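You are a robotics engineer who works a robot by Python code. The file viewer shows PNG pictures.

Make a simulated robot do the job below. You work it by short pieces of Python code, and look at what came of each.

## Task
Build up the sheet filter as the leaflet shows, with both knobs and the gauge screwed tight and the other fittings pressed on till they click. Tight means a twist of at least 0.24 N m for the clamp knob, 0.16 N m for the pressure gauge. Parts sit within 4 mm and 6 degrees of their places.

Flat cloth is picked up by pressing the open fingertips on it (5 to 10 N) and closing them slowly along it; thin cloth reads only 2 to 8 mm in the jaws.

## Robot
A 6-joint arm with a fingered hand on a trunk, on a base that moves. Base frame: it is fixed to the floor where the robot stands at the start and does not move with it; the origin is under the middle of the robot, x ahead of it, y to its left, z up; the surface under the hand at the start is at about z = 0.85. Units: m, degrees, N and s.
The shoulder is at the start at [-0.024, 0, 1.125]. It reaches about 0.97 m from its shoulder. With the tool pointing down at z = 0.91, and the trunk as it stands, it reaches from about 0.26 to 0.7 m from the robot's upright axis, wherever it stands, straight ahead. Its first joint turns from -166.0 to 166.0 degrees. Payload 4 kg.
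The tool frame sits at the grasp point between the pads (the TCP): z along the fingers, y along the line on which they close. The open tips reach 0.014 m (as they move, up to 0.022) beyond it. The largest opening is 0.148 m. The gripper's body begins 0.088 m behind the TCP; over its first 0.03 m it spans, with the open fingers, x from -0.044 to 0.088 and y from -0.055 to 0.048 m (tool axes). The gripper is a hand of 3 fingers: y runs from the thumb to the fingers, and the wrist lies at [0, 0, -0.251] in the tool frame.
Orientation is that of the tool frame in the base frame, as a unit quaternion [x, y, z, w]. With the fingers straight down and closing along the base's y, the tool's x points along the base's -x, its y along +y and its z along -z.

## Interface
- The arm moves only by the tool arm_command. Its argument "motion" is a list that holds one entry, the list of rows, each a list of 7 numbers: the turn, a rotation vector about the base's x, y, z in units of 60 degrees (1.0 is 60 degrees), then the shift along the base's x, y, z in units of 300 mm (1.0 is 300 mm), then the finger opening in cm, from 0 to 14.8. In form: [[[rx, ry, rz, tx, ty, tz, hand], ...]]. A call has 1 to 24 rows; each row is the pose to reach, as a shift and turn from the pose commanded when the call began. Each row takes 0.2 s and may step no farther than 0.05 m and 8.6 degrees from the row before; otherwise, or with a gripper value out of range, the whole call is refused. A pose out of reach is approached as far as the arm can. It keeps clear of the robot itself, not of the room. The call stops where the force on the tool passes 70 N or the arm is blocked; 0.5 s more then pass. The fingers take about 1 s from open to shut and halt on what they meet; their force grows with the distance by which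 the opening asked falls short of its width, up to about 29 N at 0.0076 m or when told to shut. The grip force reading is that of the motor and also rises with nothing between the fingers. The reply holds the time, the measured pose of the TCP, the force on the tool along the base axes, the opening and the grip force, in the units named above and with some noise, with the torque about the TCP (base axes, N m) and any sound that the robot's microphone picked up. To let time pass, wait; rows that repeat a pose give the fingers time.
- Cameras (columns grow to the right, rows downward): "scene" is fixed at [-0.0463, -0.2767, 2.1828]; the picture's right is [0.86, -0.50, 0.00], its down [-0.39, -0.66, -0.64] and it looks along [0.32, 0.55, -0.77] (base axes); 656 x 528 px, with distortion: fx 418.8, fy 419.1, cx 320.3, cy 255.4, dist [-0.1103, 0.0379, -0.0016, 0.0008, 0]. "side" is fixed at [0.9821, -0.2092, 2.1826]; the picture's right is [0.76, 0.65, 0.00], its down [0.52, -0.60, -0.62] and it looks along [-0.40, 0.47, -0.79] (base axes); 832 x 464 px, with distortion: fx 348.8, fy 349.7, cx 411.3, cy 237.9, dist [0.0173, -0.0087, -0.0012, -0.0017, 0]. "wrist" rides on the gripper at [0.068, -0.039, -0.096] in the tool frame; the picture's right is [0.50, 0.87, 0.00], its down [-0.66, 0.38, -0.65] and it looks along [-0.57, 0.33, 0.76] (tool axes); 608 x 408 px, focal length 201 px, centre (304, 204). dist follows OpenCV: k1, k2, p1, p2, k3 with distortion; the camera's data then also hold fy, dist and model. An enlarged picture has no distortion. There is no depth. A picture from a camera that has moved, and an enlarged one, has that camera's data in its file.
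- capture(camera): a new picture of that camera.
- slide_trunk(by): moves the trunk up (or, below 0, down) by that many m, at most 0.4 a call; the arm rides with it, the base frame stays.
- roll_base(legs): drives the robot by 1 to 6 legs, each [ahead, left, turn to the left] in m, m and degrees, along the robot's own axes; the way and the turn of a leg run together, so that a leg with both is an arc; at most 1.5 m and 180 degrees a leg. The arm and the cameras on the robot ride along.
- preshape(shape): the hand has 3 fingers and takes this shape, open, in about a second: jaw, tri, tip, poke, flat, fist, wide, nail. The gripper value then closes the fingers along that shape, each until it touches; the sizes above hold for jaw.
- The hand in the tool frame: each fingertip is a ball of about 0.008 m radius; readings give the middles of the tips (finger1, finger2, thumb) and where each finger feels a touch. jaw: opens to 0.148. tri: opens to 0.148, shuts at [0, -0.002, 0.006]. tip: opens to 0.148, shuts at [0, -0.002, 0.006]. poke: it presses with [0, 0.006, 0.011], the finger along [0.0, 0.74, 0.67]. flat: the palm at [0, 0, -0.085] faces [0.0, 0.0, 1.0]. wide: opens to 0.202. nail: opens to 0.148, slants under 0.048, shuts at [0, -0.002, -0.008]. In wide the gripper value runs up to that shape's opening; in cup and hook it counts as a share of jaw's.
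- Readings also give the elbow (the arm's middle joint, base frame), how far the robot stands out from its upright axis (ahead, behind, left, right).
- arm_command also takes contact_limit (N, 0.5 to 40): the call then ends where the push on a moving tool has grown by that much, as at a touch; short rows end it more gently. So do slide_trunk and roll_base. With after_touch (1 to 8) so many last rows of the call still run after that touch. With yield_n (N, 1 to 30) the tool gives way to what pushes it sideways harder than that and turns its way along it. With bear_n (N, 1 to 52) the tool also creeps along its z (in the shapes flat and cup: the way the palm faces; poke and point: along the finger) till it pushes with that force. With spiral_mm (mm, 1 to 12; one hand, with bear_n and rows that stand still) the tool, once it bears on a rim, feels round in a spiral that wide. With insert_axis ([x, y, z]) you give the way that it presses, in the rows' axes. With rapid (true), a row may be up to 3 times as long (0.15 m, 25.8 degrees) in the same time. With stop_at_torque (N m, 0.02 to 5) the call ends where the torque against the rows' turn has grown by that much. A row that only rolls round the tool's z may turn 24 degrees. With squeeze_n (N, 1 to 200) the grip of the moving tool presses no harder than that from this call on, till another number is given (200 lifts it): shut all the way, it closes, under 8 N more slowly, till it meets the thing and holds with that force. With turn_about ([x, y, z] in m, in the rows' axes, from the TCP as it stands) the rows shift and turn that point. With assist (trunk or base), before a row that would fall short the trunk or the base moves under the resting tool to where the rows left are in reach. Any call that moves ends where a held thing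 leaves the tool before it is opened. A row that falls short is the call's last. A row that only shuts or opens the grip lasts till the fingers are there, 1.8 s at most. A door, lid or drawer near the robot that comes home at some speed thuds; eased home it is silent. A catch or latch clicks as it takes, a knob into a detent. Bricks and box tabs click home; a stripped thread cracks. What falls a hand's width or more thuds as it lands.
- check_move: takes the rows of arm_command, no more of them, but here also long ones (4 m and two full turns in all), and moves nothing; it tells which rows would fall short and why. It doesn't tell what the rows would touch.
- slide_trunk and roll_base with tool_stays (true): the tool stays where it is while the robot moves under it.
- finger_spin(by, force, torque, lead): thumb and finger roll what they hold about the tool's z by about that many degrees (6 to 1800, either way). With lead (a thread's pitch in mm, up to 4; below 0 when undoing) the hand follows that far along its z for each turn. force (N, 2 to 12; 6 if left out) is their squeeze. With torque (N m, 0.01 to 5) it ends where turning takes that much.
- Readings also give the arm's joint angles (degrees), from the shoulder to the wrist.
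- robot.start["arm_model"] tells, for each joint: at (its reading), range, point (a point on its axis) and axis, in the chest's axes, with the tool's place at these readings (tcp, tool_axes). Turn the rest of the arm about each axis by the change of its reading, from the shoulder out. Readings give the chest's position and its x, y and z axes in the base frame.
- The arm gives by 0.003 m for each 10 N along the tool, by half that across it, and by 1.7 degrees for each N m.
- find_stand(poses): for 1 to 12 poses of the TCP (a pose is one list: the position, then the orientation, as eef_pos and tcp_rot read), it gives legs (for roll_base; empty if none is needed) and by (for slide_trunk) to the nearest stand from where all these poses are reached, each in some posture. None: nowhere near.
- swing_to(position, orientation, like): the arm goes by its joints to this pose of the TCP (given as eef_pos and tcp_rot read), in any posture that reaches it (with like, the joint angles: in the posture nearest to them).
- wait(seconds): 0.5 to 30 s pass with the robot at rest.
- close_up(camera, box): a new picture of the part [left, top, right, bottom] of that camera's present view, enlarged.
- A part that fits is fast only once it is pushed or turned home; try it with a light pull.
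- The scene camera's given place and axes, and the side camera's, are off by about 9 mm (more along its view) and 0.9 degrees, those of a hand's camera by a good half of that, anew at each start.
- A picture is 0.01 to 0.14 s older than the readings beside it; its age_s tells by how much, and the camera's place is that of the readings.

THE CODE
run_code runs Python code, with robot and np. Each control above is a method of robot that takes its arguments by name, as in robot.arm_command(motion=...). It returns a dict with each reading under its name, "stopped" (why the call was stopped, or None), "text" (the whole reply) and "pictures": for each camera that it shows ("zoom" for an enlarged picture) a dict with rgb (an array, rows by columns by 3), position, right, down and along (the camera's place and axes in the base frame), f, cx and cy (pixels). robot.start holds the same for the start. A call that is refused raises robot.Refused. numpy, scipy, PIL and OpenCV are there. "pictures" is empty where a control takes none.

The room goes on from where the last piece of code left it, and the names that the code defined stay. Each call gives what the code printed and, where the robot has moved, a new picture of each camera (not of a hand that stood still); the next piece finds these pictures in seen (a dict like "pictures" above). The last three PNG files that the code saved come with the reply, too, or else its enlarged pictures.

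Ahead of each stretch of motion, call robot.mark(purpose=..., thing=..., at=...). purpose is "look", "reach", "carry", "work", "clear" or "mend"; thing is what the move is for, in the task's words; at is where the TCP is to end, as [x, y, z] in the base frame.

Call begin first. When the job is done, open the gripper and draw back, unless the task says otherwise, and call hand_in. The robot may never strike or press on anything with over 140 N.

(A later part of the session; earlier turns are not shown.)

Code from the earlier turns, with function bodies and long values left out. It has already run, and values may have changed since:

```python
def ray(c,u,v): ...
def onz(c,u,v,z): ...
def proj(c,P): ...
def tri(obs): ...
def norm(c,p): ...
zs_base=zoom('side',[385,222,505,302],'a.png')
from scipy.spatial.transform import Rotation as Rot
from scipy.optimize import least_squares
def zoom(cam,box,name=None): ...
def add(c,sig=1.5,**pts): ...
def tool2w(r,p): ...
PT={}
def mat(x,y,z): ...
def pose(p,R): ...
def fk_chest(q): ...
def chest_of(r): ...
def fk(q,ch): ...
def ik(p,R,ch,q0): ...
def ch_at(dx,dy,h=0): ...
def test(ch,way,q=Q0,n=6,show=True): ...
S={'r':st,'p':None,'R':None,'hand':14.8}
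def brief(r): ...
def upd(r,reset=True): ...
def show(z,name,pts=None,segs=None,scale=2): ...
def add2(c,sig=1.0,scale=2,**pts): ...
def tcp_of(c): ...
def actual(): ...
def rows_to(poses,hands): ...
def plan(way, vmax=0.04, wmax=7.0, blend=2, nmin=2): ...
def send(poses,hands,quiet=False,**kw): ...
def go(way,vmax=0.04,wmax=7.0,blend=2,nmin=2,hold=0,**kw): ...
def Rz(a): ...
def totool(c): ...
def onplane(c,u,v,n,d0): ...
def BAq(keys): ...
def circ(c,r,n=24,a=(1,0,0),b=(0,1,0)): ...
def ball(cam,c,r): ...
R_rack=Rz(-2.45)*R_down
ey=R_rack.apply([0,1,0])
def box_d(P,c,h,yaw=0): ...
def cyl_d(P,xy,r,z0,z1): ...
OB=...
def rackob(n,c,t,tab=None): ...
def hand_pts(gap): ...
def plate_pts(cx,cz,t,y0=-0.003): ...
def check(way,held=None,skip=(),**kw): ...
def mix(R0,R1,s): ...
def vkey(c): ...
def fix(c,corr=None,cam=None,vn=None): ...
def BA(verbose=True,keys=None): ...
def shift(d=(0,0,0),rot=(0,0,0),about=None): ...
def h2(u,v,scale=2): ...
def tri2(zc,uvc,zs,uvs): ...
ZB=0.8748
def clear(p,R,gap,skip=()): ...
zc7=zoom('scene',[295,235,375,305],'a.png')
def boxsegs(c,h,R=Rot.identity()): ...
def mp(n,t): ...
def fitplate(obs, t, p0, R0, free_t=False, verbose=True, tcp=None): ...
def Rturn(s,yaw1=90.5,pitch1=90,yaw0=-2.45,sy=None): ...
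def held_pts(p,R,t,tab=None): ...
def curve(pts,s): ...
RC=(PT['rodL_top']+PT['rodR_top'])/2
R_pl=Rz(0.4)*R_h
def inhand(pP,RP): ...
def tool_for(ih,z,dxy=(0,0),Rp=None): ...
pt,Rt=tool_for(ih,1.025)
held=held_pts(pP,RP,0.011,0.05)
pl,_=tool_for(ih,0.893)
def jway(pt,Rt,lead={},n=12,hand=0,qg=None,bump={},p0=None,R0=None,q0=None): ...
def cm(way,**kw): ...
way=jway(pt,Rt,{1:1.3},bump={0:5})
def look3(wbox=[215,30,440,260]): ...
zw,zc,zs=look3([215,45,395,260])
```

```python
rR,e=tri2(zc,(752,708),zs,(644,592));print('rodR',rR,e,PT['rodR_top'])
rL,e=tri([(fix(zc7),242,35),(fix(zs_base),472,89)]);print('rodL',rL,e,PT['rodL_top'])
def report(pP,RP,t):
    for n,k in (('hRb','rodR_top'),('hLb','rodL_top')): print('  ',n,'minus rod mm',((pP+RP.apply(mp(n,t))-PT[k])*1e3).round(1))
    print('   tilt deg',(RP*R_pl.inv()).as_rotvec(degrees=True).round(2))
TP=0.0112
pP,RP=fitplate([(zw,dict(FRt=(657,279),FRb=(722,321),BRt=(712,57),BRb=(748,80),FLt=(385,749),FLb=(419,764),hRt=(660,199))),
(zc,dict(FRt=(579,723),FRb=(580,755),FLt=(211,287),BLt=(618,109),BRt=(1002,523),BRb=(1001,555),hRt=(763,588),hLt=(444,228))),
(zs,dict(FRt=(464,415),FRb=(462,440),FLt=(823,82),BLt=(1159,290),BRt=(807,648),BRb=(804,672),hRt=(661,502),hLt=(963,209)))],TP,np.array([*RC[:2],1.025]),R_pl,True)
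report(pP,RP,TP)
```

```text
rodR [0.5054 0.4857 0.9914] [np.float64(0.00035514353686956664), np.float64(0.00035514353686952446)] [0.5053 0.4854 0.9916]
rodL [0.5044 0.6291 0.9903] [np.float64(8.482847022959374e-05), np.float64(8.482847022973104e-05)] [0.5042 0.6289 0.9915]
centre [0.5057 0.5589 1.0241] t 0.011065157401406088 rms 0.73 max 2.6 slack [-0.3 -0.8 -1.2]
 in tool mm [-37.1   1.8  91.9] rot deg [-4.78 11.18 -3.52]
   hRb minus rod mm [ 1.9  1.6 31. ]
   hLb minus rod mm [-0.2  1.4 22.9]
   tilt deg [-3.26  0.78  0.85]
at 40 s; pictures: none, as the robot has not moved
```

```python
from scipy.ndimage import map_coordinates,gaussian_filter
def plate_edges(t,cam_pos,p,R):
    # visible edges of the slab as (point,tangent) in the model frame
    a,b=0.0847,0.0598;E=[]
    cl=R.inv().apply(cam_pos-p)
    def line(P0,P1,n): 
        for s in np.linspace(.06,.94,n): E.append((np.array(P0)*(1-s)+np.array(P1)*s,(np.array(P1)-P0)/np.linalg.norm(np.array(P1)-P0)))
    for P0,P1,vis in (((-a,-b),(a,-b),cl[2]<-b),((-a,b),(a,b),cl[2]>b),((a,-b),(a,b),cl[0]>a),((-a,-b),(-a,b),cl[0]<-a)):
        if t>0.005 or not vis: line([P0[0],-t/2,P0[1]],[P1[0],-t/2,P1[1]],30)
        if vis: line([P0[0],t/2,P0[1]],[P1[0],t/2,P1[1]],30)
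    for hx in (-0.0718,0.0718):
        for th in np.linspace(0,2*np.pi,20,endpoint=False):
            E.append((np.array([hx+0.005*np.cos(th),-t/2,0.005*np.sin(th)]),np.array([-np.sin(th),0,np.cos(th)])))
    return np.array([e[0] for e in E]),np.array([e[1] for e in E])
def edge_search(c,img,P,T,w):
    cf=fix(c);uv=proj(cf,P);tv=proj(cf,P+T*1e-4)-uv;tv/=np.linalg.norm(tv,axis=1)[:,None];nv=tv[:,::-1]*[1,-1]
    ss=np.arange(-w-1,w+1.01,0.25);prof=0
    for k in(-1,0,1):
        X=uv[:,None,:]+nv[:,None,:]*ss[None,:,None]+k*tv[:,None,:]
        prof=prof+np.stack([map_coordinates(img[...,j],[X[...,1],X[...,0]],order=1,mode='nearest') for j in range(3)],-1)/3
    g=np.linalg.norm(prof[:,8:]-prof[:,:-8],axis=2);sc=ss[4:-4]
    gw=g*np.exp(-0.5*(sc/(w*0.9))**2);i=gw.argmax(1)
    d=np.array([ (lambda m:(g[j,m]**4*sc[m]).sum()/((g[j,m]**4).sum()+1e-9))(np.abs(sc-sc[i[j]])<=1.0) for j in range(len(P))])
    H,Wd=img.shape[:2]
    ok=(g[np.arange(len(P)),i]>10)&(i>0)&(i<len(sc)-1)&(uv[:,0]>4)&(uv[:,0]<Wd-4)&(uv[:,1]>4)&(uv[:,1]<H-4)
    return uv+nv*d[:,None],nv,ok
def edgefit(cams,t,p,R,ws=(10,6,4,3,2.5)):
    imgs=[gaussian_filter(c['rgb'].astype(float),(0.7,0.7,0)) for c in cams];cfs=[fix(c) for c in cams]
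    for w in ws:
        D=[]
        for c,cf,img in zip(cams,cfs,imgs):
            M,T=plate_edges(t,cf['position'],p,R);q,nv,ok=edge_search(c,img,p+R.apply(M),R.apply(T),w);D.append((cf,M[ok],q[ok],nv[ok]))
        def f(x):
            Rx=R*Rot.from_rotvec(x[3:]);return np.concatenate([((proj(cf,p+x[:3]+Rx.apply(M))-q)*nv).sum(1) for cf,M,q,nv in D])
        s=least_squares(f,np.zeros(6),x_scale=[1e-3]*3+[1e-2]*3,loss='cauchy',f_scale=max(0.5,w/5));p=p+s.x[:3];R=R*Rot.from_rotvec(s.x[3:])
    print('edgefit n',len(s.fun),'inl',(np.abs(s.fun)<1).mean().round(2),'centre',p)
    return p,R
def plate_segs(p,R,t):
    return boxsegs(p,[0.0847,t/2,0.0598],R)+[p+R.apply(circ([hx,-t/2,0],0.005,24,(1,0,0),(0,0,1))) for hx in(-.0718,.0718)]
p2,R2=edgefit([zc,zs],TP,pP,RP);report(p2,R2,TP)
ih=inhand(pP,RP)
pt,Rt=tool_for(ih,1.0025)
if cm([(pt,Rt,0),(pt-[0,0,0.11],Rt,0)]):
    r=go([(pt,Rt,0)],vmax=0.01,wmax=1.5,hold=1)
    zw,zc,zs=look3([215,45,395,260])
    pP,RP=edgefit([zc,zs],TP,S['p']+S['R'].apply(ih[0]),S['R']*ih[1]);report(pP,RP,TP)
    sg=plate_segs(pP,RP,TP);rp={k:PT[k] for k in('rodL_top','rodR_top')}
    show(zw,'a.png',rp,sg);show(zc,'b.png',rp,sg);show(zs,'c.png',rp,sg)
```

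```text
edgefit n 438 inl 0.98 centre [0.5056 0.5588 1.0242]
   hRb minus rod mm [ 1.8  1.4 30.9]
   hLb minus rod mm [-0.4  1.3 23.2]
   tilt deg [-3.15  0.89  0.87]
every row is in reach
t: 41.8 | eef_pos: [0.422, 0.5034, 0.996] | tcp_rot: [-0.511, 0.442, -0.453, 0.582] | wrist_force: [0.4, -0.1, -2.7] | torque: [-0.12, 0.16, 0.01] | finger_gap: 0.0158 | gripper_force: 29.1 | fingertips: [[0.0028, 0.0044, 0.0035], [-0.0062, 0.0056, 0.0033], [0.0003, -0.0171, 0.0051]] | touch: [-, -, [0.0007, -0.0127, 0.0041]] | joint angles: [-62.0, 49.6, 0.0, 136.2, -128.3, 106.1, 6.1] | joints allow a turn about the tool's z of: [160.0, -170.0] | robot x, y, heading: [0.071, 0.1769, 0.1]
  actual [0.4225 0.5037 0.9949] err mm [0.1 1.1 0.7] deg [-0.09  0.06 -0.19] stopped: None
edgefit n 436 inl 0.97 centre [0.5041 0.5559 1.0036]
   hRb minus rod mm [-1.  -1.3  5.7]
   hLb minus rod mm [-0.5 -1.2  7. ]
   tilt deg [ 0.47  0.08 -0.17]
at 42 s; pictures: scene, wrist, side, a.png, b.png, c.png
```

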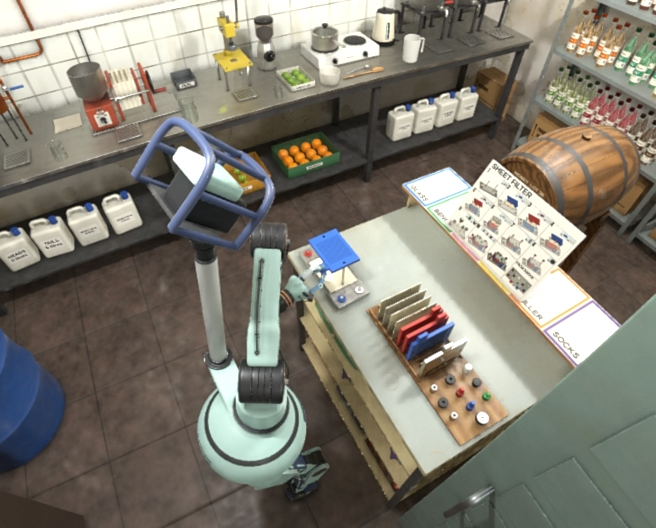

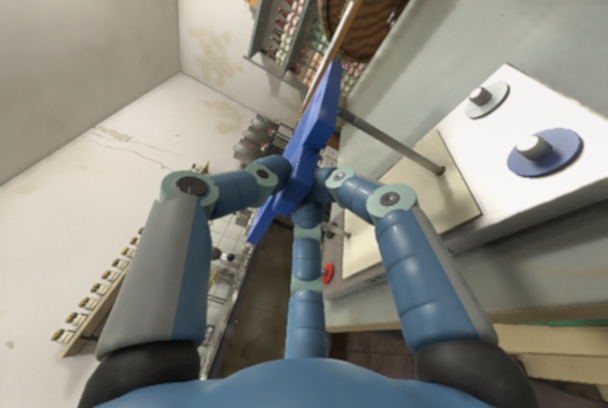

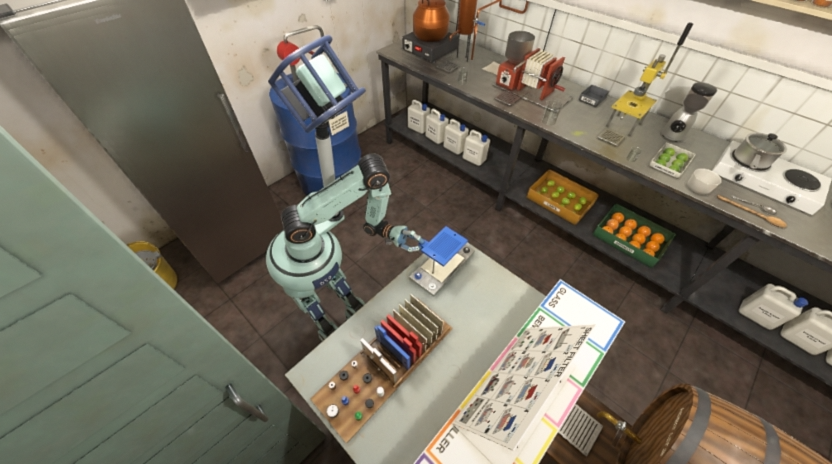

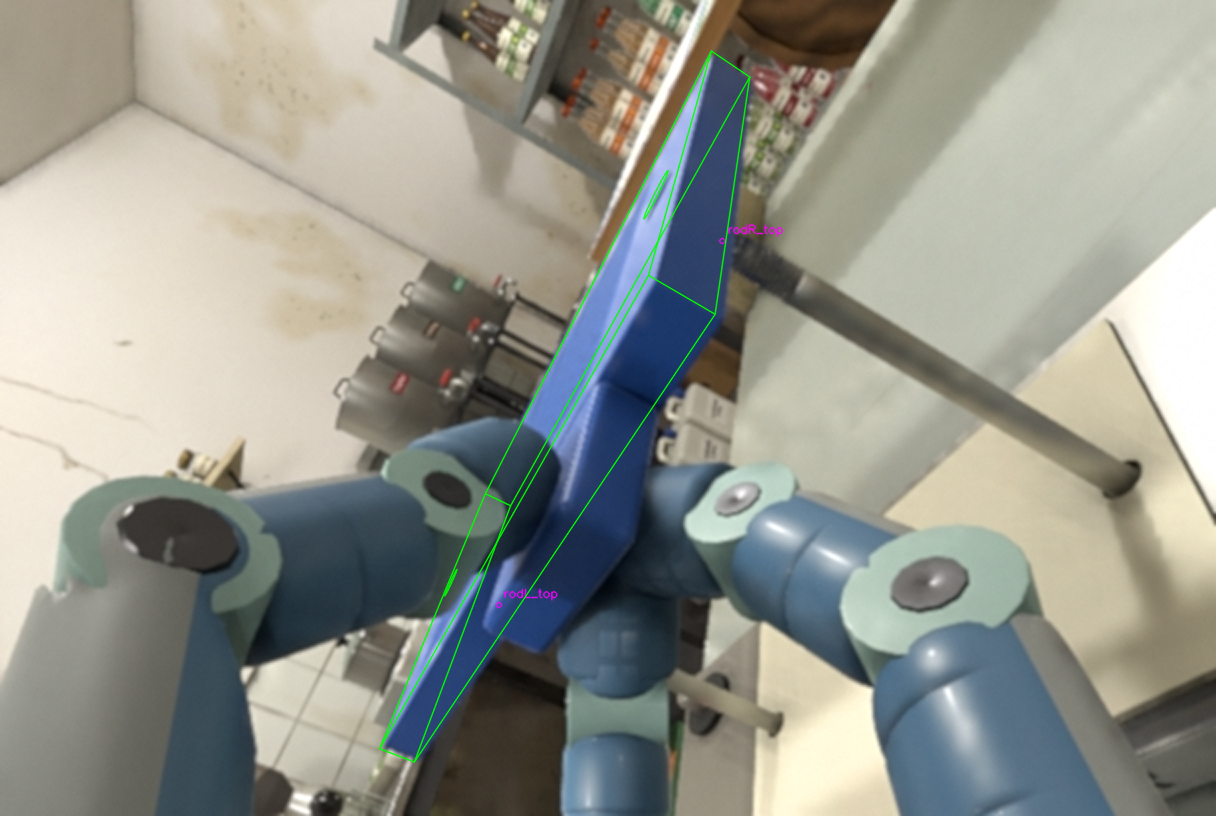

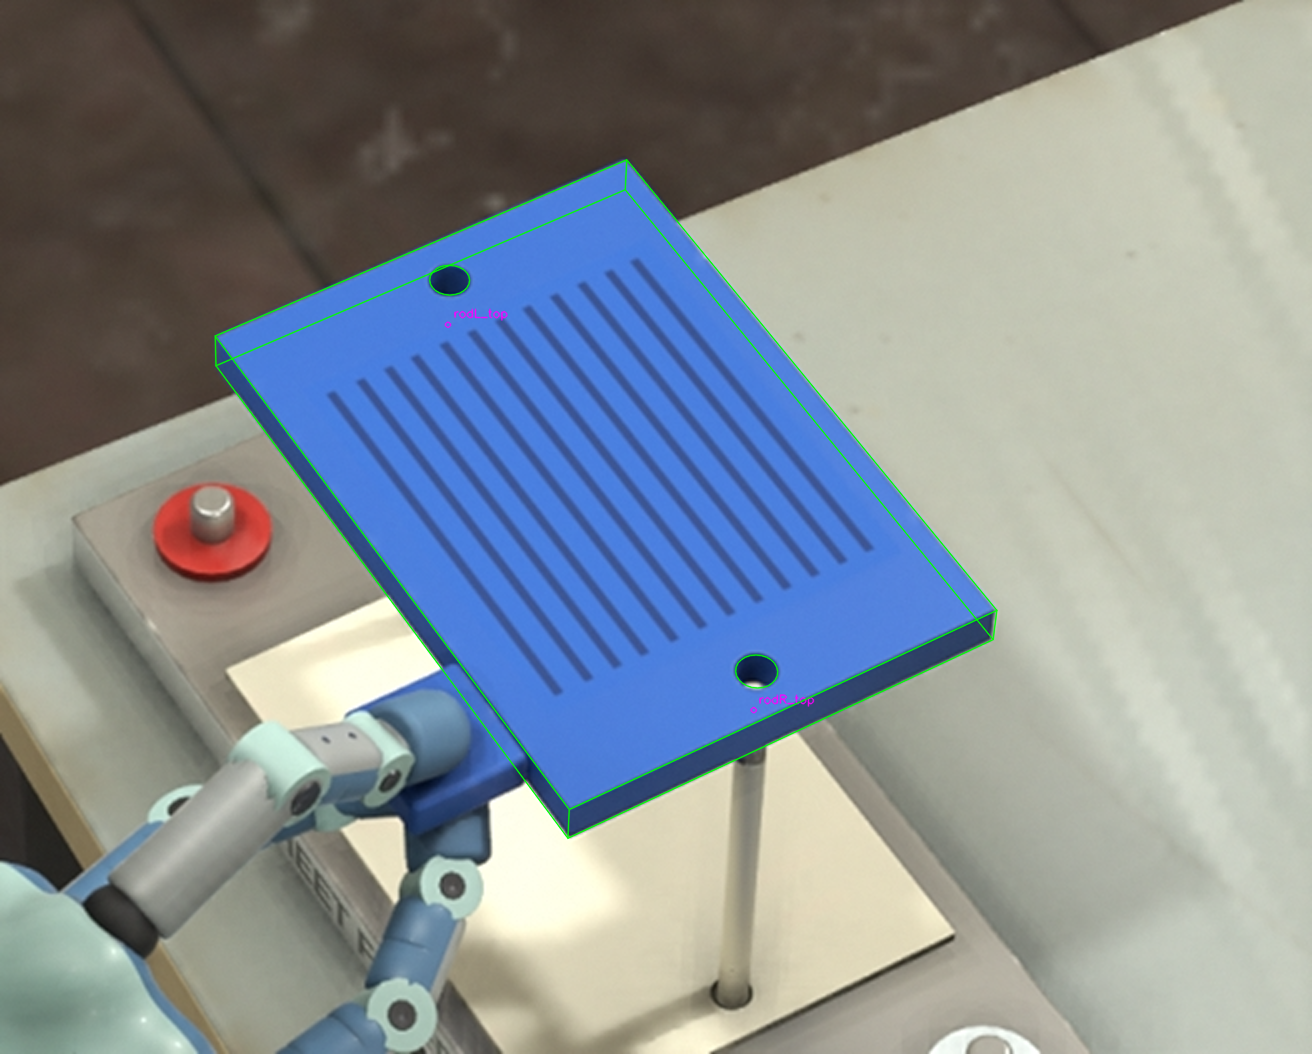

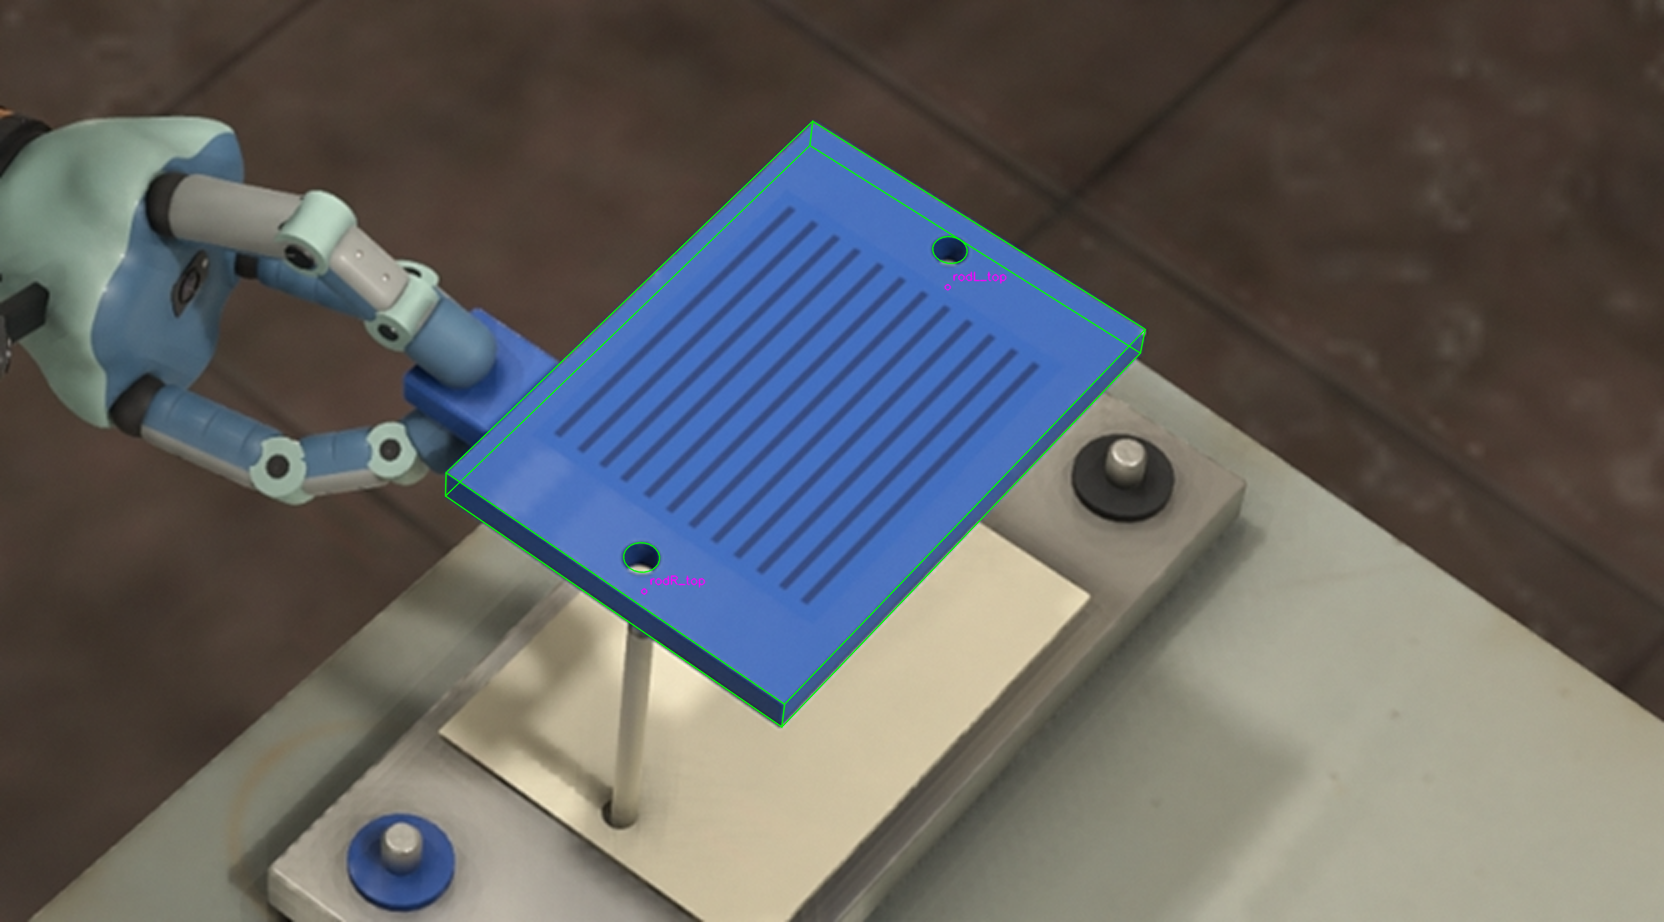

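```python
def align_and_thread(pP,RP,t,depth=0.022):
    ih=inhand(pP,RP);z0=0.9915+t/2
    pt,Rt=tool_for(ih,min(pP[2],z0+0.004),dxy=(0.0001,0.0002))
    r=go([(pt,Rt,0),(tool_for(ih,z0-depth,dxy=(0.0001,0.0002))[0],Rt,0)],vmax=0.004,wmax=1,blend=0,contact_limit=3)
    return ih
ih=align_and_thread(pP,RP,TP,0.016)
zw,zc,zs=look3([215,45,395,260])
pP,RP=edgefit([zc,zs],TP,S['p']+S['R'].apply(ih[0]),S['R']*ih[1]);report(pP,RP,TP)
show(zc,'b.png',rp,plate_segs(pP,RP,TP))
for dz in(0.010,0.013,0.016,0.02):
    pl,_=tool_for(ih,ZB+0.003+TP/2+dz);print(dz,pl,clear(pl,S['R'],1.2),clear(pl,S['R'],2.6))
```

```text
t: 43.7 | eef_pos: [0.424, 0.5052, 0.9737] | tcp_rot: [-0.513, 0.439, -0.455, 0.58] | wrist_force: [-0.4, 0.0, -2.3] | torque: [-0.12, 0.16, 0.0] | finger_gap: 0.0158 | gripper_force: 28.8 | fingertips: [[0.0028, 0.0044, 0.0035], [-0.0062, 0.0056, 0.0033], [0.0003, -0.0171, 0.0051]] | touch: [-, -, [0.0005, -0.014, 0.0046]] | joint angles: [-61.5, 53.6, 0.0, 134.1, -128.4, 107.4, 7.1] | joints allow a turn about the tool's z of: [160.0, -180.0] | robot x, y, heading: [0.071, 0.1769, 0.1]
  actual [0.4228 0.5038 0.9733] err mm [-0.6 -0.   1.3] deg [-0.17  0.05 -0.33] stopped: None
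edgefit n 435 inl 0.93 centre [0.5045 0.557  0.9817]
   hRb minus rod mm [ -0.6  -0.2 -15.5]
   hLb minus rod mm [  0.   -0.1 -15.4]
   tilt deg [ 0.01 -0.01 -0.23]
0.01 [0.4233 0.5036 0.8843] [(-7.2, 'table'), (-3.1, 'base'), (61.6, 'rodR')] [(-8.4, 'table'), (-5.3, 'base'), (59.6, 'rodR')]
0.013 [0.4233 0.5036 0.8873] [(-4.3, 'table'), (-1.1, 'base'), (61.6, 'rodR')] [(-5.6, 'table'), (-4.8, 'base'), (59.6, 'rodR')]
0.016 [0.4233 0.5036 0.8903] [(-1.6, 'table'), (1.0, 'base'), (61.6, 'rodR')] [(-2.6, 'table'), (-2.5, 'base'), (59.6, 'rodR')]
0.02 [0.4233 0.5036 0.8943] [(1.3, 'table'), (3.9, 'base'), (61.6, 'rodR')] [(0.4, 'base'), (0.7, 'table'), (59.6, 'rodR')]
at 44 s; pictures: scene, wrist, side, b.png
```

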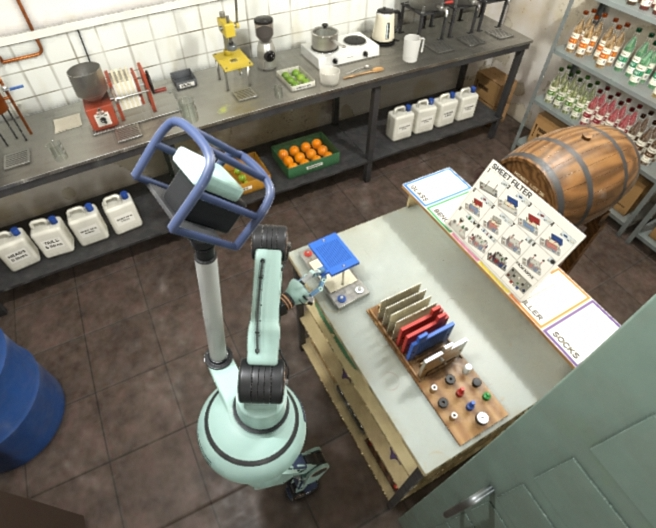

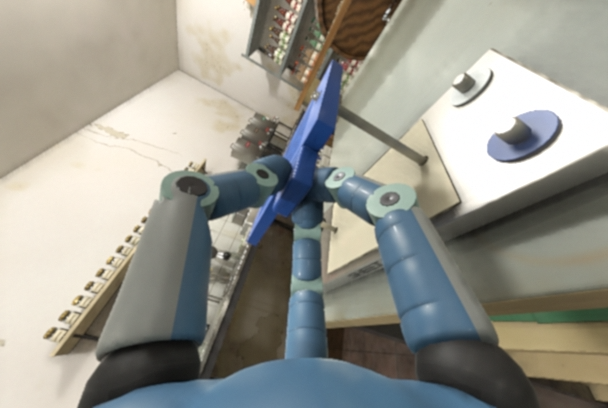

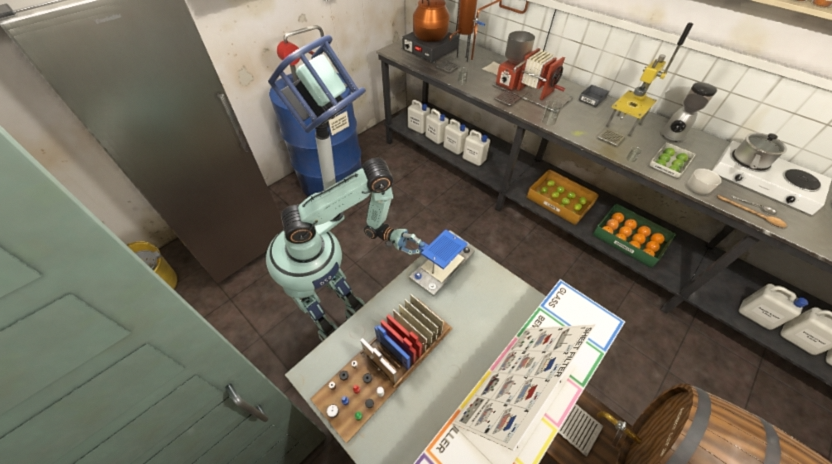

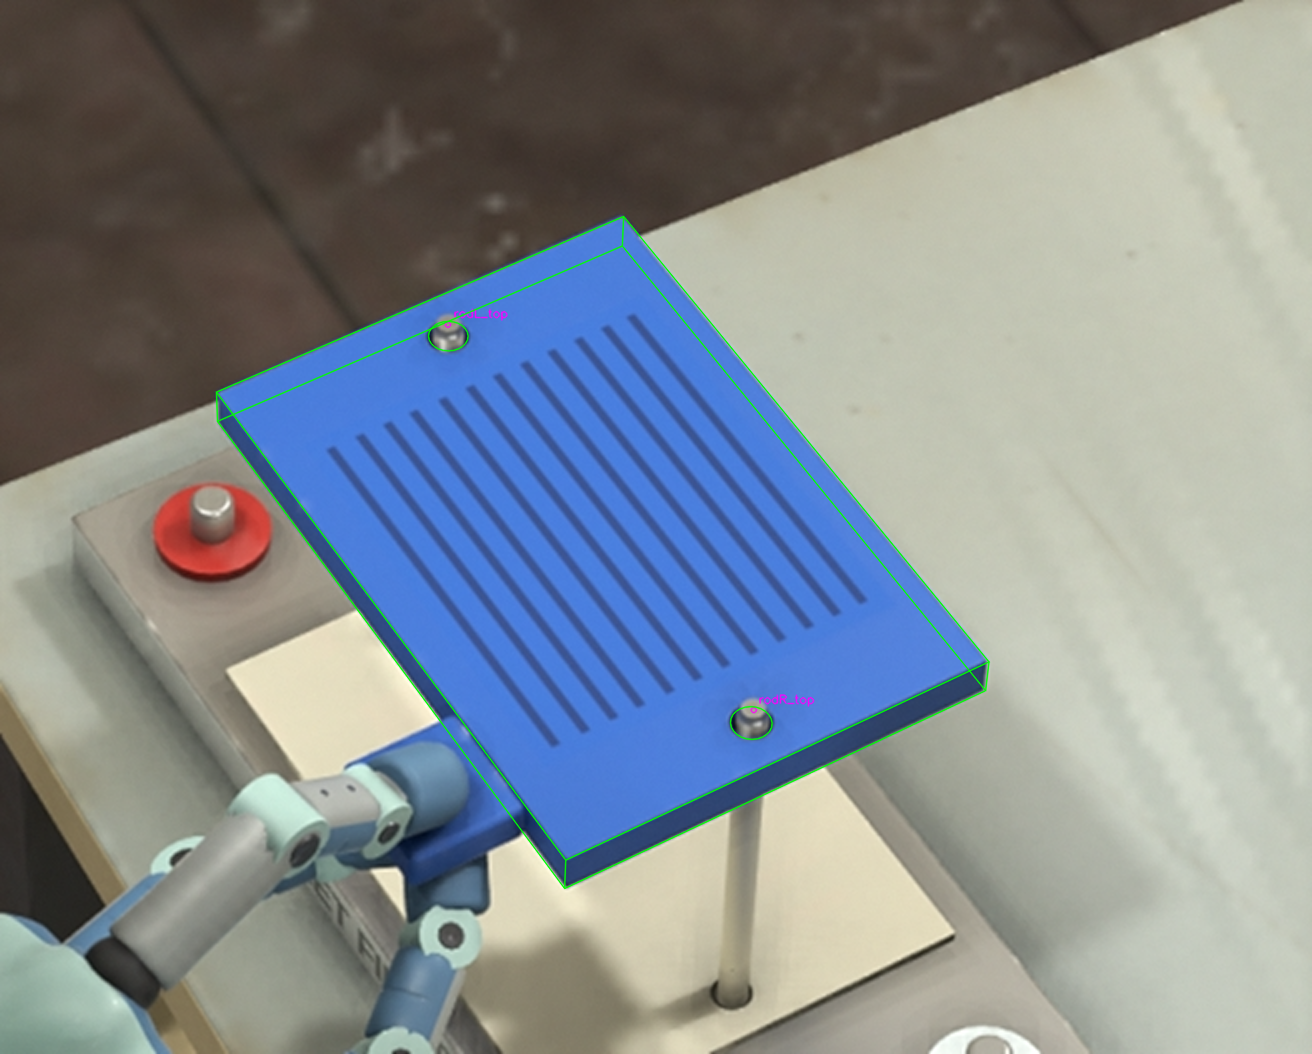

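```python
pl=S['p'].copy();pl[2]=0.8955
r=go([(pl,S['R'],0)],vmax=0.012,contact_limit=4)
zc7=zoom('scene',[295,235,375,305],'a.png')
```

```text
t: 47.2 | eef_pos: [0.4235, 0.5054, 0.8947] | tcp_rot: [-0.513, 0.439, -0.456, 0.58] | wrist_force: [-0.3, 0.0, -1.3] | torque: [-0.06, 0.17, -0.02] | finger_gap: 0.0158 | gripper_force: 29.0 | fingertips: [[0.0028, 0.0044, 0.0035], [-0.0062, 0.0056, 0.0033], [0.0003, -0.0171, 0.0051]] | touch: [-, -, [-0.0001, -0.0127, 0.0044]] | joint angles: [-59.8, 66.7, 0.0, 125.8, -128.9, 110.7, 10.9] | joints allow a turn about the tool's z of: [160.0, -180.0] | robot x, y, heading: [0.071, 0.1769, 0.1]
  actual [0.423  0.5038 0.8956] err mm [-0.4 -0.   0.1] deg [-0.11 -0.03 -0.36] stopped: None
at 47 s; pictures: scene, wrist, side, a.png
```

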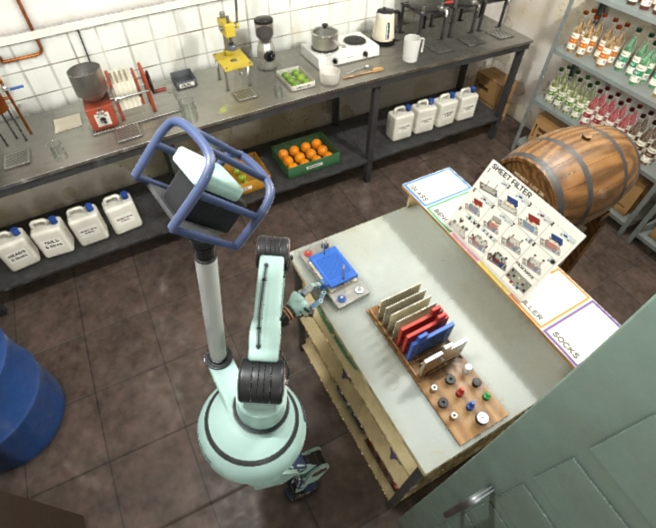

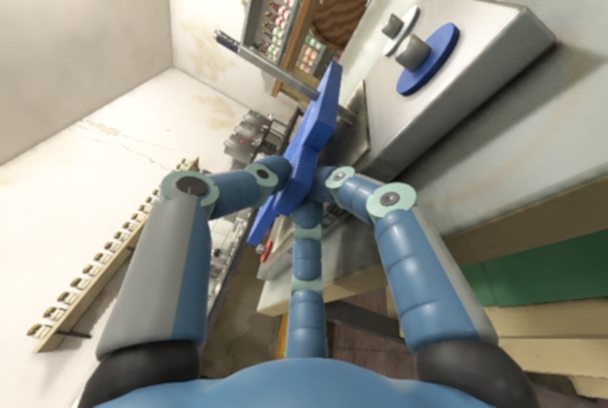

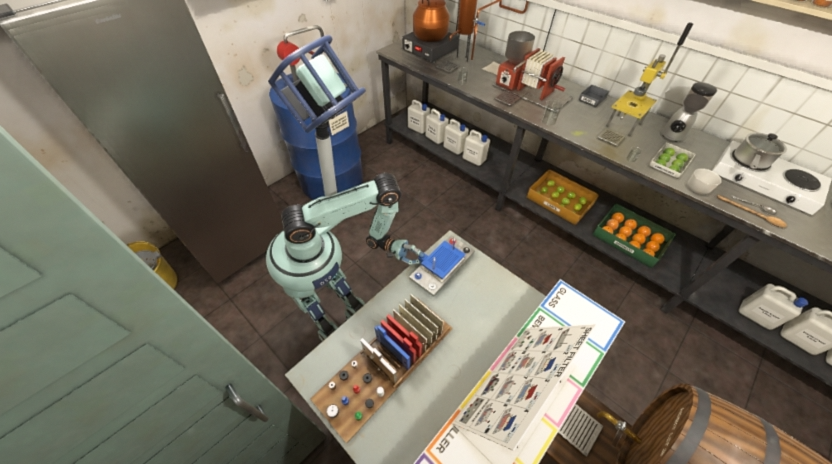

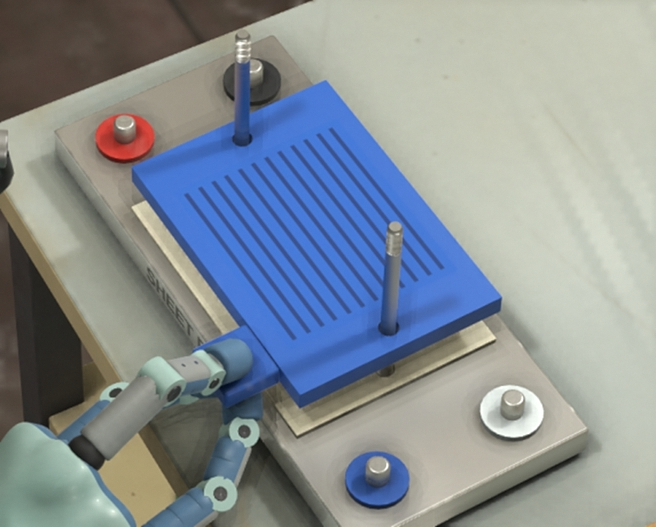

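```python
def release(gap,back,at=None,rot=None,thing=''):
    p=S['p'].copy();R=S['R'];R2=R if rot is None else rot
    d=np.array([0,0,0,0.1,0.28,0.52,0.78,1.0]);poses=[(p+[-back*a,0,0.004*max(0,a-0.7)/0.3],mix(R,R2,a)) for a in d]
    hs=[gap*0.65,gap*0.9]+[gap]*6
    t=robot.check_move(motion=[rows_to(poses,hs)])['text'];print(t.split('\n')[0])
    if not t.startswith('every'): return None
    robot.mark(purpose='clear',thing=thing,at=[float(a) for a in poses[-1][0]])
    return send(poses,hs)
r=release(2.6,0.04,rot=mix(S['R'],R_pl,0.4),thing='first blue plate')
zc7=zoom('scene',[295,235,375,305],'a.png')
```

```text
every row is in reach
t: 49.5 | eef_pos: [0.385, 0.506, 0.9004] | tcp_rot: [-0.51, 0.462, -0.473, 0.55] | wrist_force: [-0.1, -0.2, 1.0] | torque: [0.04, 0.02, 0.03] | finger_gap: 0.0251 | gripper_force: 0.1 | fingertips: [[0.0161, 0.0099, 0.0057], [-0.0157, 0.0106, 0.0049], [-0.0001, -0.0199, 0.0068]] | joint angles: [-68.5, 65.4, 0.0, 127.3, -116.1, 106.4, 12.2] | joints allow a turn about the tool's z of: [160.0, -180.0] | robot x, y, heading: [0.071, 0.1769, 0.1]
  actual [0.3825 0.5045 0.9014] err mm [-0.9  0.7  1.9] deg [-0.08 -0.02  0.02] stopped: None
at 50 s; pictures: scene, wrist, side, a.png
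```

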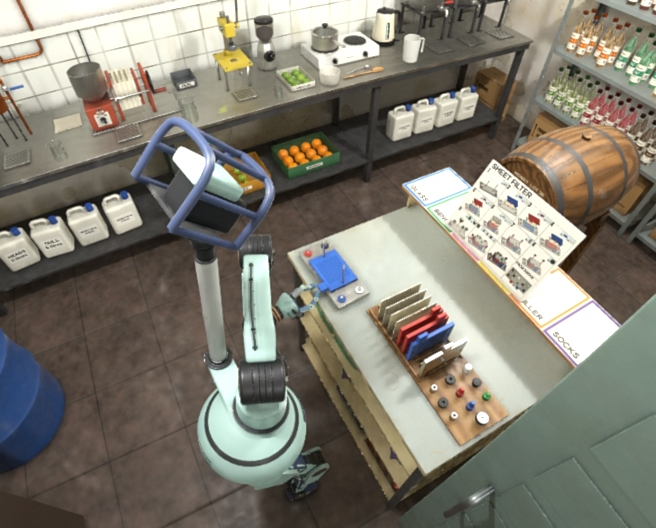

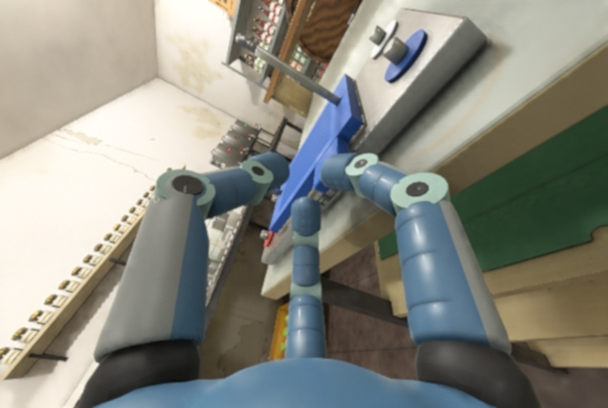

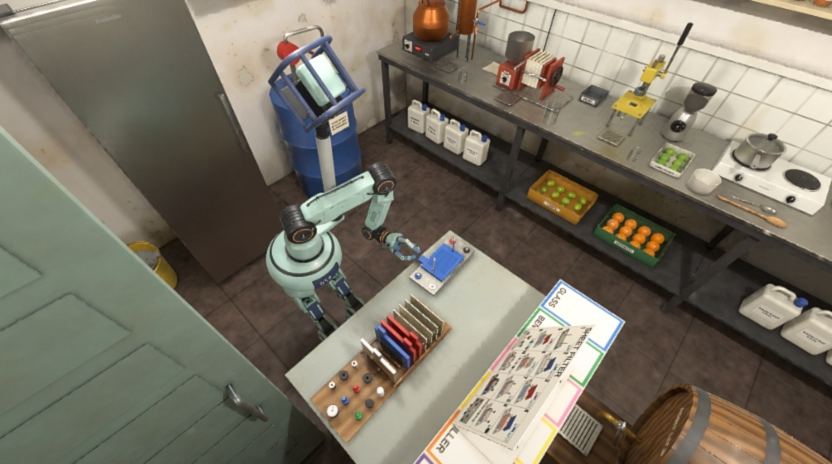

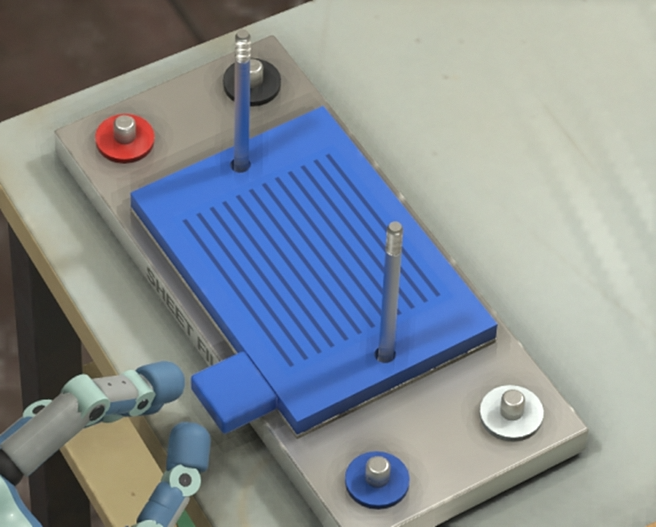

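```python
STK={'z':ZB+0.003+TP}
def set_stack(z,tabs):
    STK['z']=z
    OB['stack']=lambda P:box_d(P,[RC[0],RC[1],(z+ZB)/2],[0.06,0.085,(z-ZB)/2],0.4)
    for n,(dy,zt) in tabs.items(): OB['tab'+n]=(lambda dy,zt:lambda P:box_d(P,[RC[0]-0.076,RC[1]+dy,(zt+ZB)/2],[0.016,0.017,(zt-ZB)/2],0.4))(dy,zt)
set_stack(STK['z'],{'B':(-0.05,STK['z'])})
def sheet_c(i): return (PT[f's{i}n']+PT[f's{i}f'])/2
def way_to_rack(pg,gap,above=0.03):
    p=S['p'].copy();R=S['R']
    ctrl=[p,p+[0.0,-0.01,0.12],[0.46,0.40,1.10],[pg[0]-0.02,pg[1]+0.02,1.09],pg+[0,0,above]]
    ss=np.linspace(0,1,15)[1:]
    return [(curve(ctrl,s),mix(R,R_rack,float(np.interp(s,[0,0.08,0.9,1],[0,0.03,1,1]))),float(np.interp(s,[0,0.6],[S['hand'],gap]))) for s in ss]
c=sheet_c(2);print(c)
way=way_to_rack(c+ey*0.0045,1.7,0.018)
check(way,wmax=7.5,vmax=0.04,blend=0);cm(way,wmax=7.5,vmax=0.04,blend=0)
```

```text
[0.6213 0.2931 0.9796]
rows 20 ikerr 0.0 qend [-12.  32.   0.  81.  -2.  60. -75.] max dq [ 5.  7.  0.  6. 11.  7.  9.] min|q6| 47.0
   [(('hand', 's2'), np.float64(7.1), 19), (('hand', 's3'), np.float64(11.2), 19), (('hand', 'tabB'), np.float64(13.7), 0), (('hand', 'table'), np.float64(31.7), 0), (('hand', 's4'), np.float64(32.0), 19), (('hand', 'base'), np.float64(40.4), 0)]
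every row is in reach
at 50 s; pictures: scene, wrist, side
```

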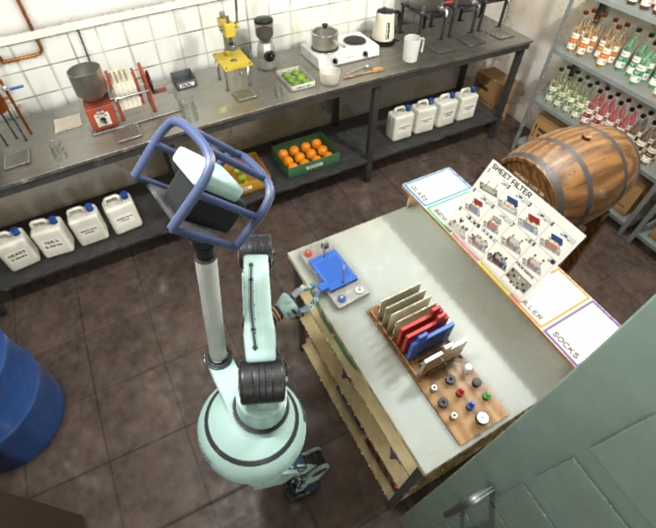

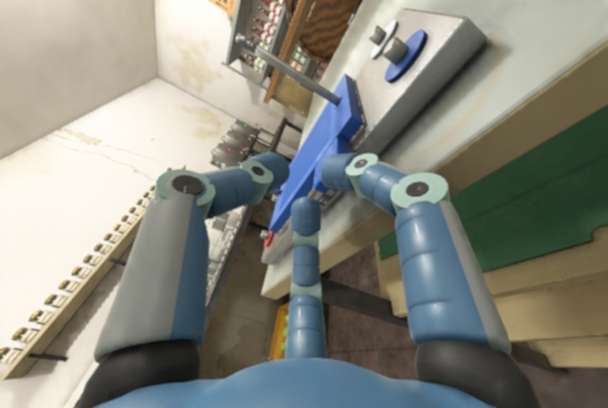

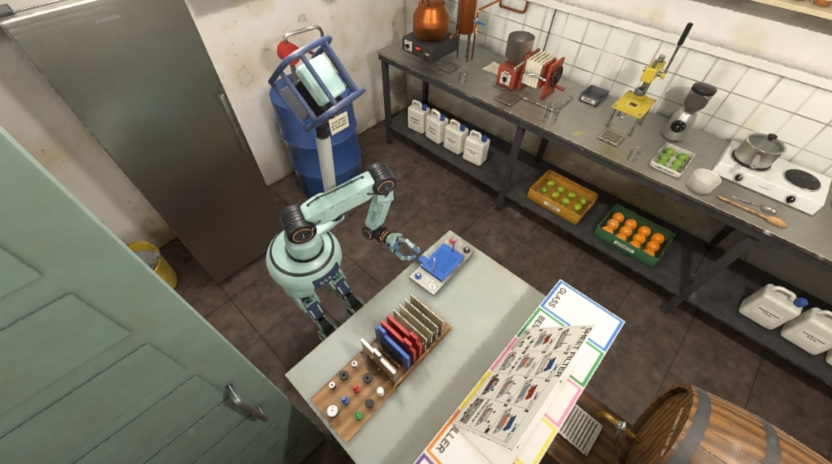

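```python
robot.mark(purpose='reach',thing='second filter sheet',at=[0.6215,0.297,0.976])
way=way_to_rack(c+ey*0.004,1.7,0.018)
r=go(way,wmax=7.5,vmax=0.04,blend=0)
def sheet_in_tool(z,c):
    # sheet top-face edges from the wrist view; returns shift of the sheet along ey relative to prediction
    img=gaussian_filter(z['rgb'].astype(float),(0.7,0.7,0));cf=fix(z);best=[]
    exr=R_rack.apply([1,0,0]);xs=np.r_[np.linspace(0.015,0.07,12),np.linspace(-0.005,0.015,5)]
    ds=np.arange(-0.005,0.005,0.0001);sc=[]
    g=img.sum(2)
    for d in ds:
        val=lambda o:map_coordinates(g,proj(cf,c+np.outer(xs,exr)+ey*(d+o))[:,::-1].T,order=1).mean()
        sc.append(val(-0.001)+val(0.001)-val(-0.002)-val(0.002))
    return ds[int(np.argmax(sc))]
zw=zoom('wrist',[240,20,430,200]);d=sheet_in_tool(zw,c);print('offset',d,'in tool',tcp_of(zw)[1].inv().apply(c+ey*d-tcp_of(zw)[0]))
show(zw,'a.png',segs=boxsegs(c+ey*d-[0,0,0.06],[0.085,0.0015,0.06],Rz(-2.45)))
```

```text
t: 54.0 | eef_pos: [0.6229, 0.2984, 0.9957] | tcp_rot: [0.02, 1.0, 0.002, -0.002] | wrist_force: [0.9, -0.8, 0.1] | torque: [0.02, 0.02, 0.0] | finger_gap: 0.0173 | gripper_force: 0.1 | fingertips: [[0.0141, 0.0093, 0.0058], [-0.0142, 0.0079, 0.0056], [0.0005, -0.0174, 0.006]] | joint angles: [-12.2, 32.3, 0.0, 80.7, -1.6, 59.8, -74.8] | joints allow a turn about the tool's z of: [240.0, -90.0] | robot x, y, heading: [0.071, 0.1769, 0.1]
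  actual [0.6234 0.2973 0.9966] err mm [ 1.9  0.1 -1. ] deg [0.18 0.3  0.15] stopped: None
offset -0.0005999999999999886 in tool [ 0.0018 -0.0049  0.017 ]
at 54 s; pictures: scene, wrist, side, a.png
```

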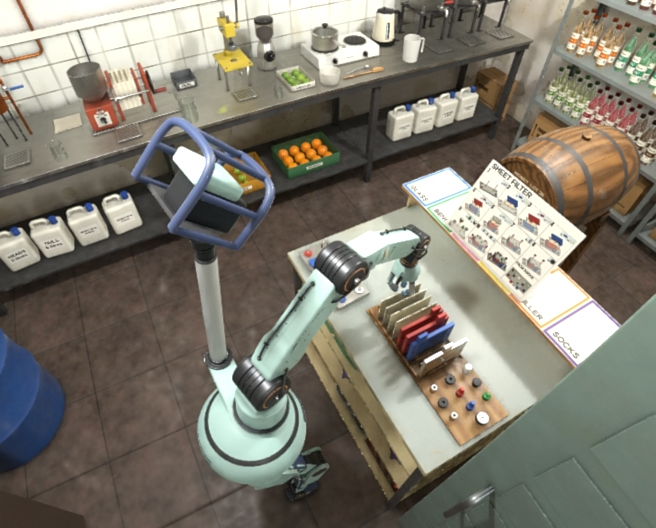

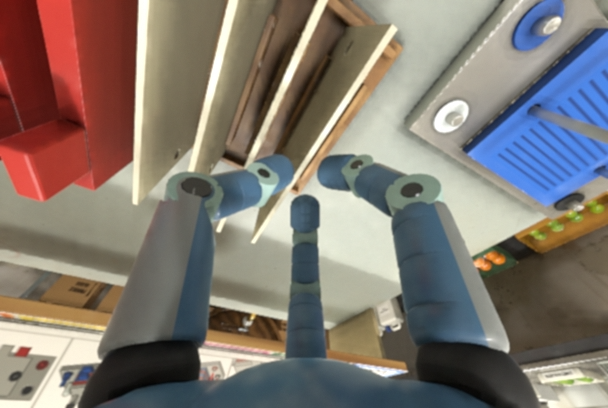

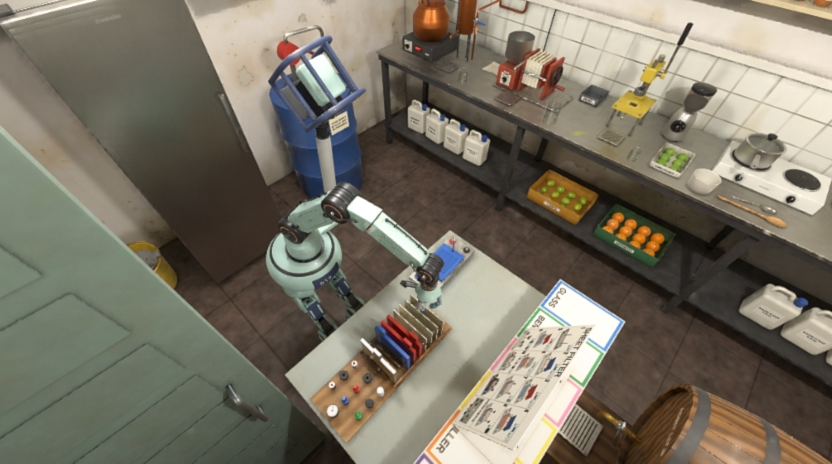

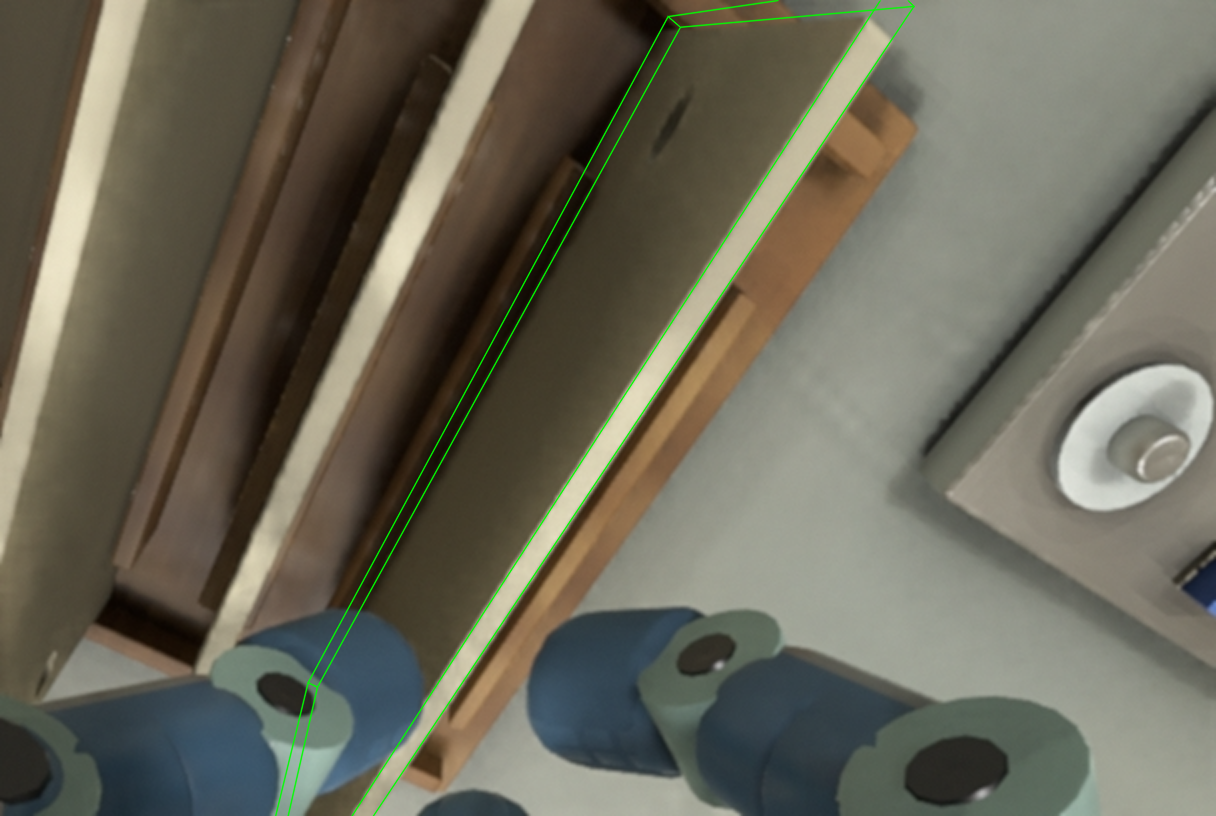

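```python
def grab_sheet(c,dy,depth=0.004):
    p=S['p']+ey*dy;p[2]=c[2]-depth
    r=go([(p,R_rack,1.7)],vmax=0.008,contact_limit=5,quiet=True)
    if r['stopped']: brief(r);return r
    return send([(p-ey*0.0005,R_rack)]*2,[0,0])
r=grab_sheet(c,-0.0005)
OB.pop('s2')
ih_sheet=(np.array([0.0,-0.003,0.0552]),Rot.identity())
def sheet_way(z=1.008):
    p=S['p'].copy();pt,Rt=tool_for(ih_sheet,z)
    ctrl=[p,p+[0,0,0.2],[0.56,0.40,1.17],[0.47,0.56,1.08],pt]
    ss=np.linspace(0,1,17)[1:]
    return [(curve(ctrl,s),mix(R_rack,Rt,float(np.interp(s,[0,0.18,0.85,1],[0,0.0,1,1]))),0) for s in ss]
way=sheet_way()
check(way,plate_pts(0,0.055,0.003),wmax=7.5,vmax=0.04,blend=0);cm(way,wmax=7.5,vmax=0.04,blend=0)
```

```text
t: 56.6 | eef_pos: [0.623, 0.2976, 0.9765] | tcp_rot: [0.02, 1.0, 0.002, -0.001] | wrist_force: [-0.7, -0.4, -0.1] | torque: [0.01, 0.0, 0.01] | finger_gap: 0.0018 | gripper_force: 29.5 | fingertips: [[0.0045, 0.0041, 0.0054], [-0.0057, 0.0042, 0.0051], [0.0001, -0.0101, 0.0062]] | touch: [-, -, [0.0005, -0.0056, 0.0054]] | joint angles: [-12.0, 33.5, 0.0, 82.0, -1.7, 57.1, -74.8] | joints allow a turn about the tool's z of: [240.0, -90.0] | robot x, y, heading: [0.071, 0.1769, 0.1]
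  actual [0.6209 0.2967 0.9765] err mm [-0.6  0.6  0.9] deg [0.09 0.1  0.1 ] stopped: None
rows 22 ikerr 0.0 qend [ -66.   47.    0.  121. -115.   92.  -11.] max dq [4. 5. 0. 4. 9. 6. 6.] min|q6| 58.0
   [(('hand', 's3'), np.float64(2.7), 0), (('held', 'table'), np.float64(11.4), 0), (('held', 'rodR'), np.float64(14.5), 21), (('held', 'rodL'), np.float64(14.5), 21), (('hand', 's4'), np.float64(25.3), 0), (('held', 's3'), np.float64(26.3), 0)]
every row is in reach
at 57 s; pictures: scene, wrist, side
```

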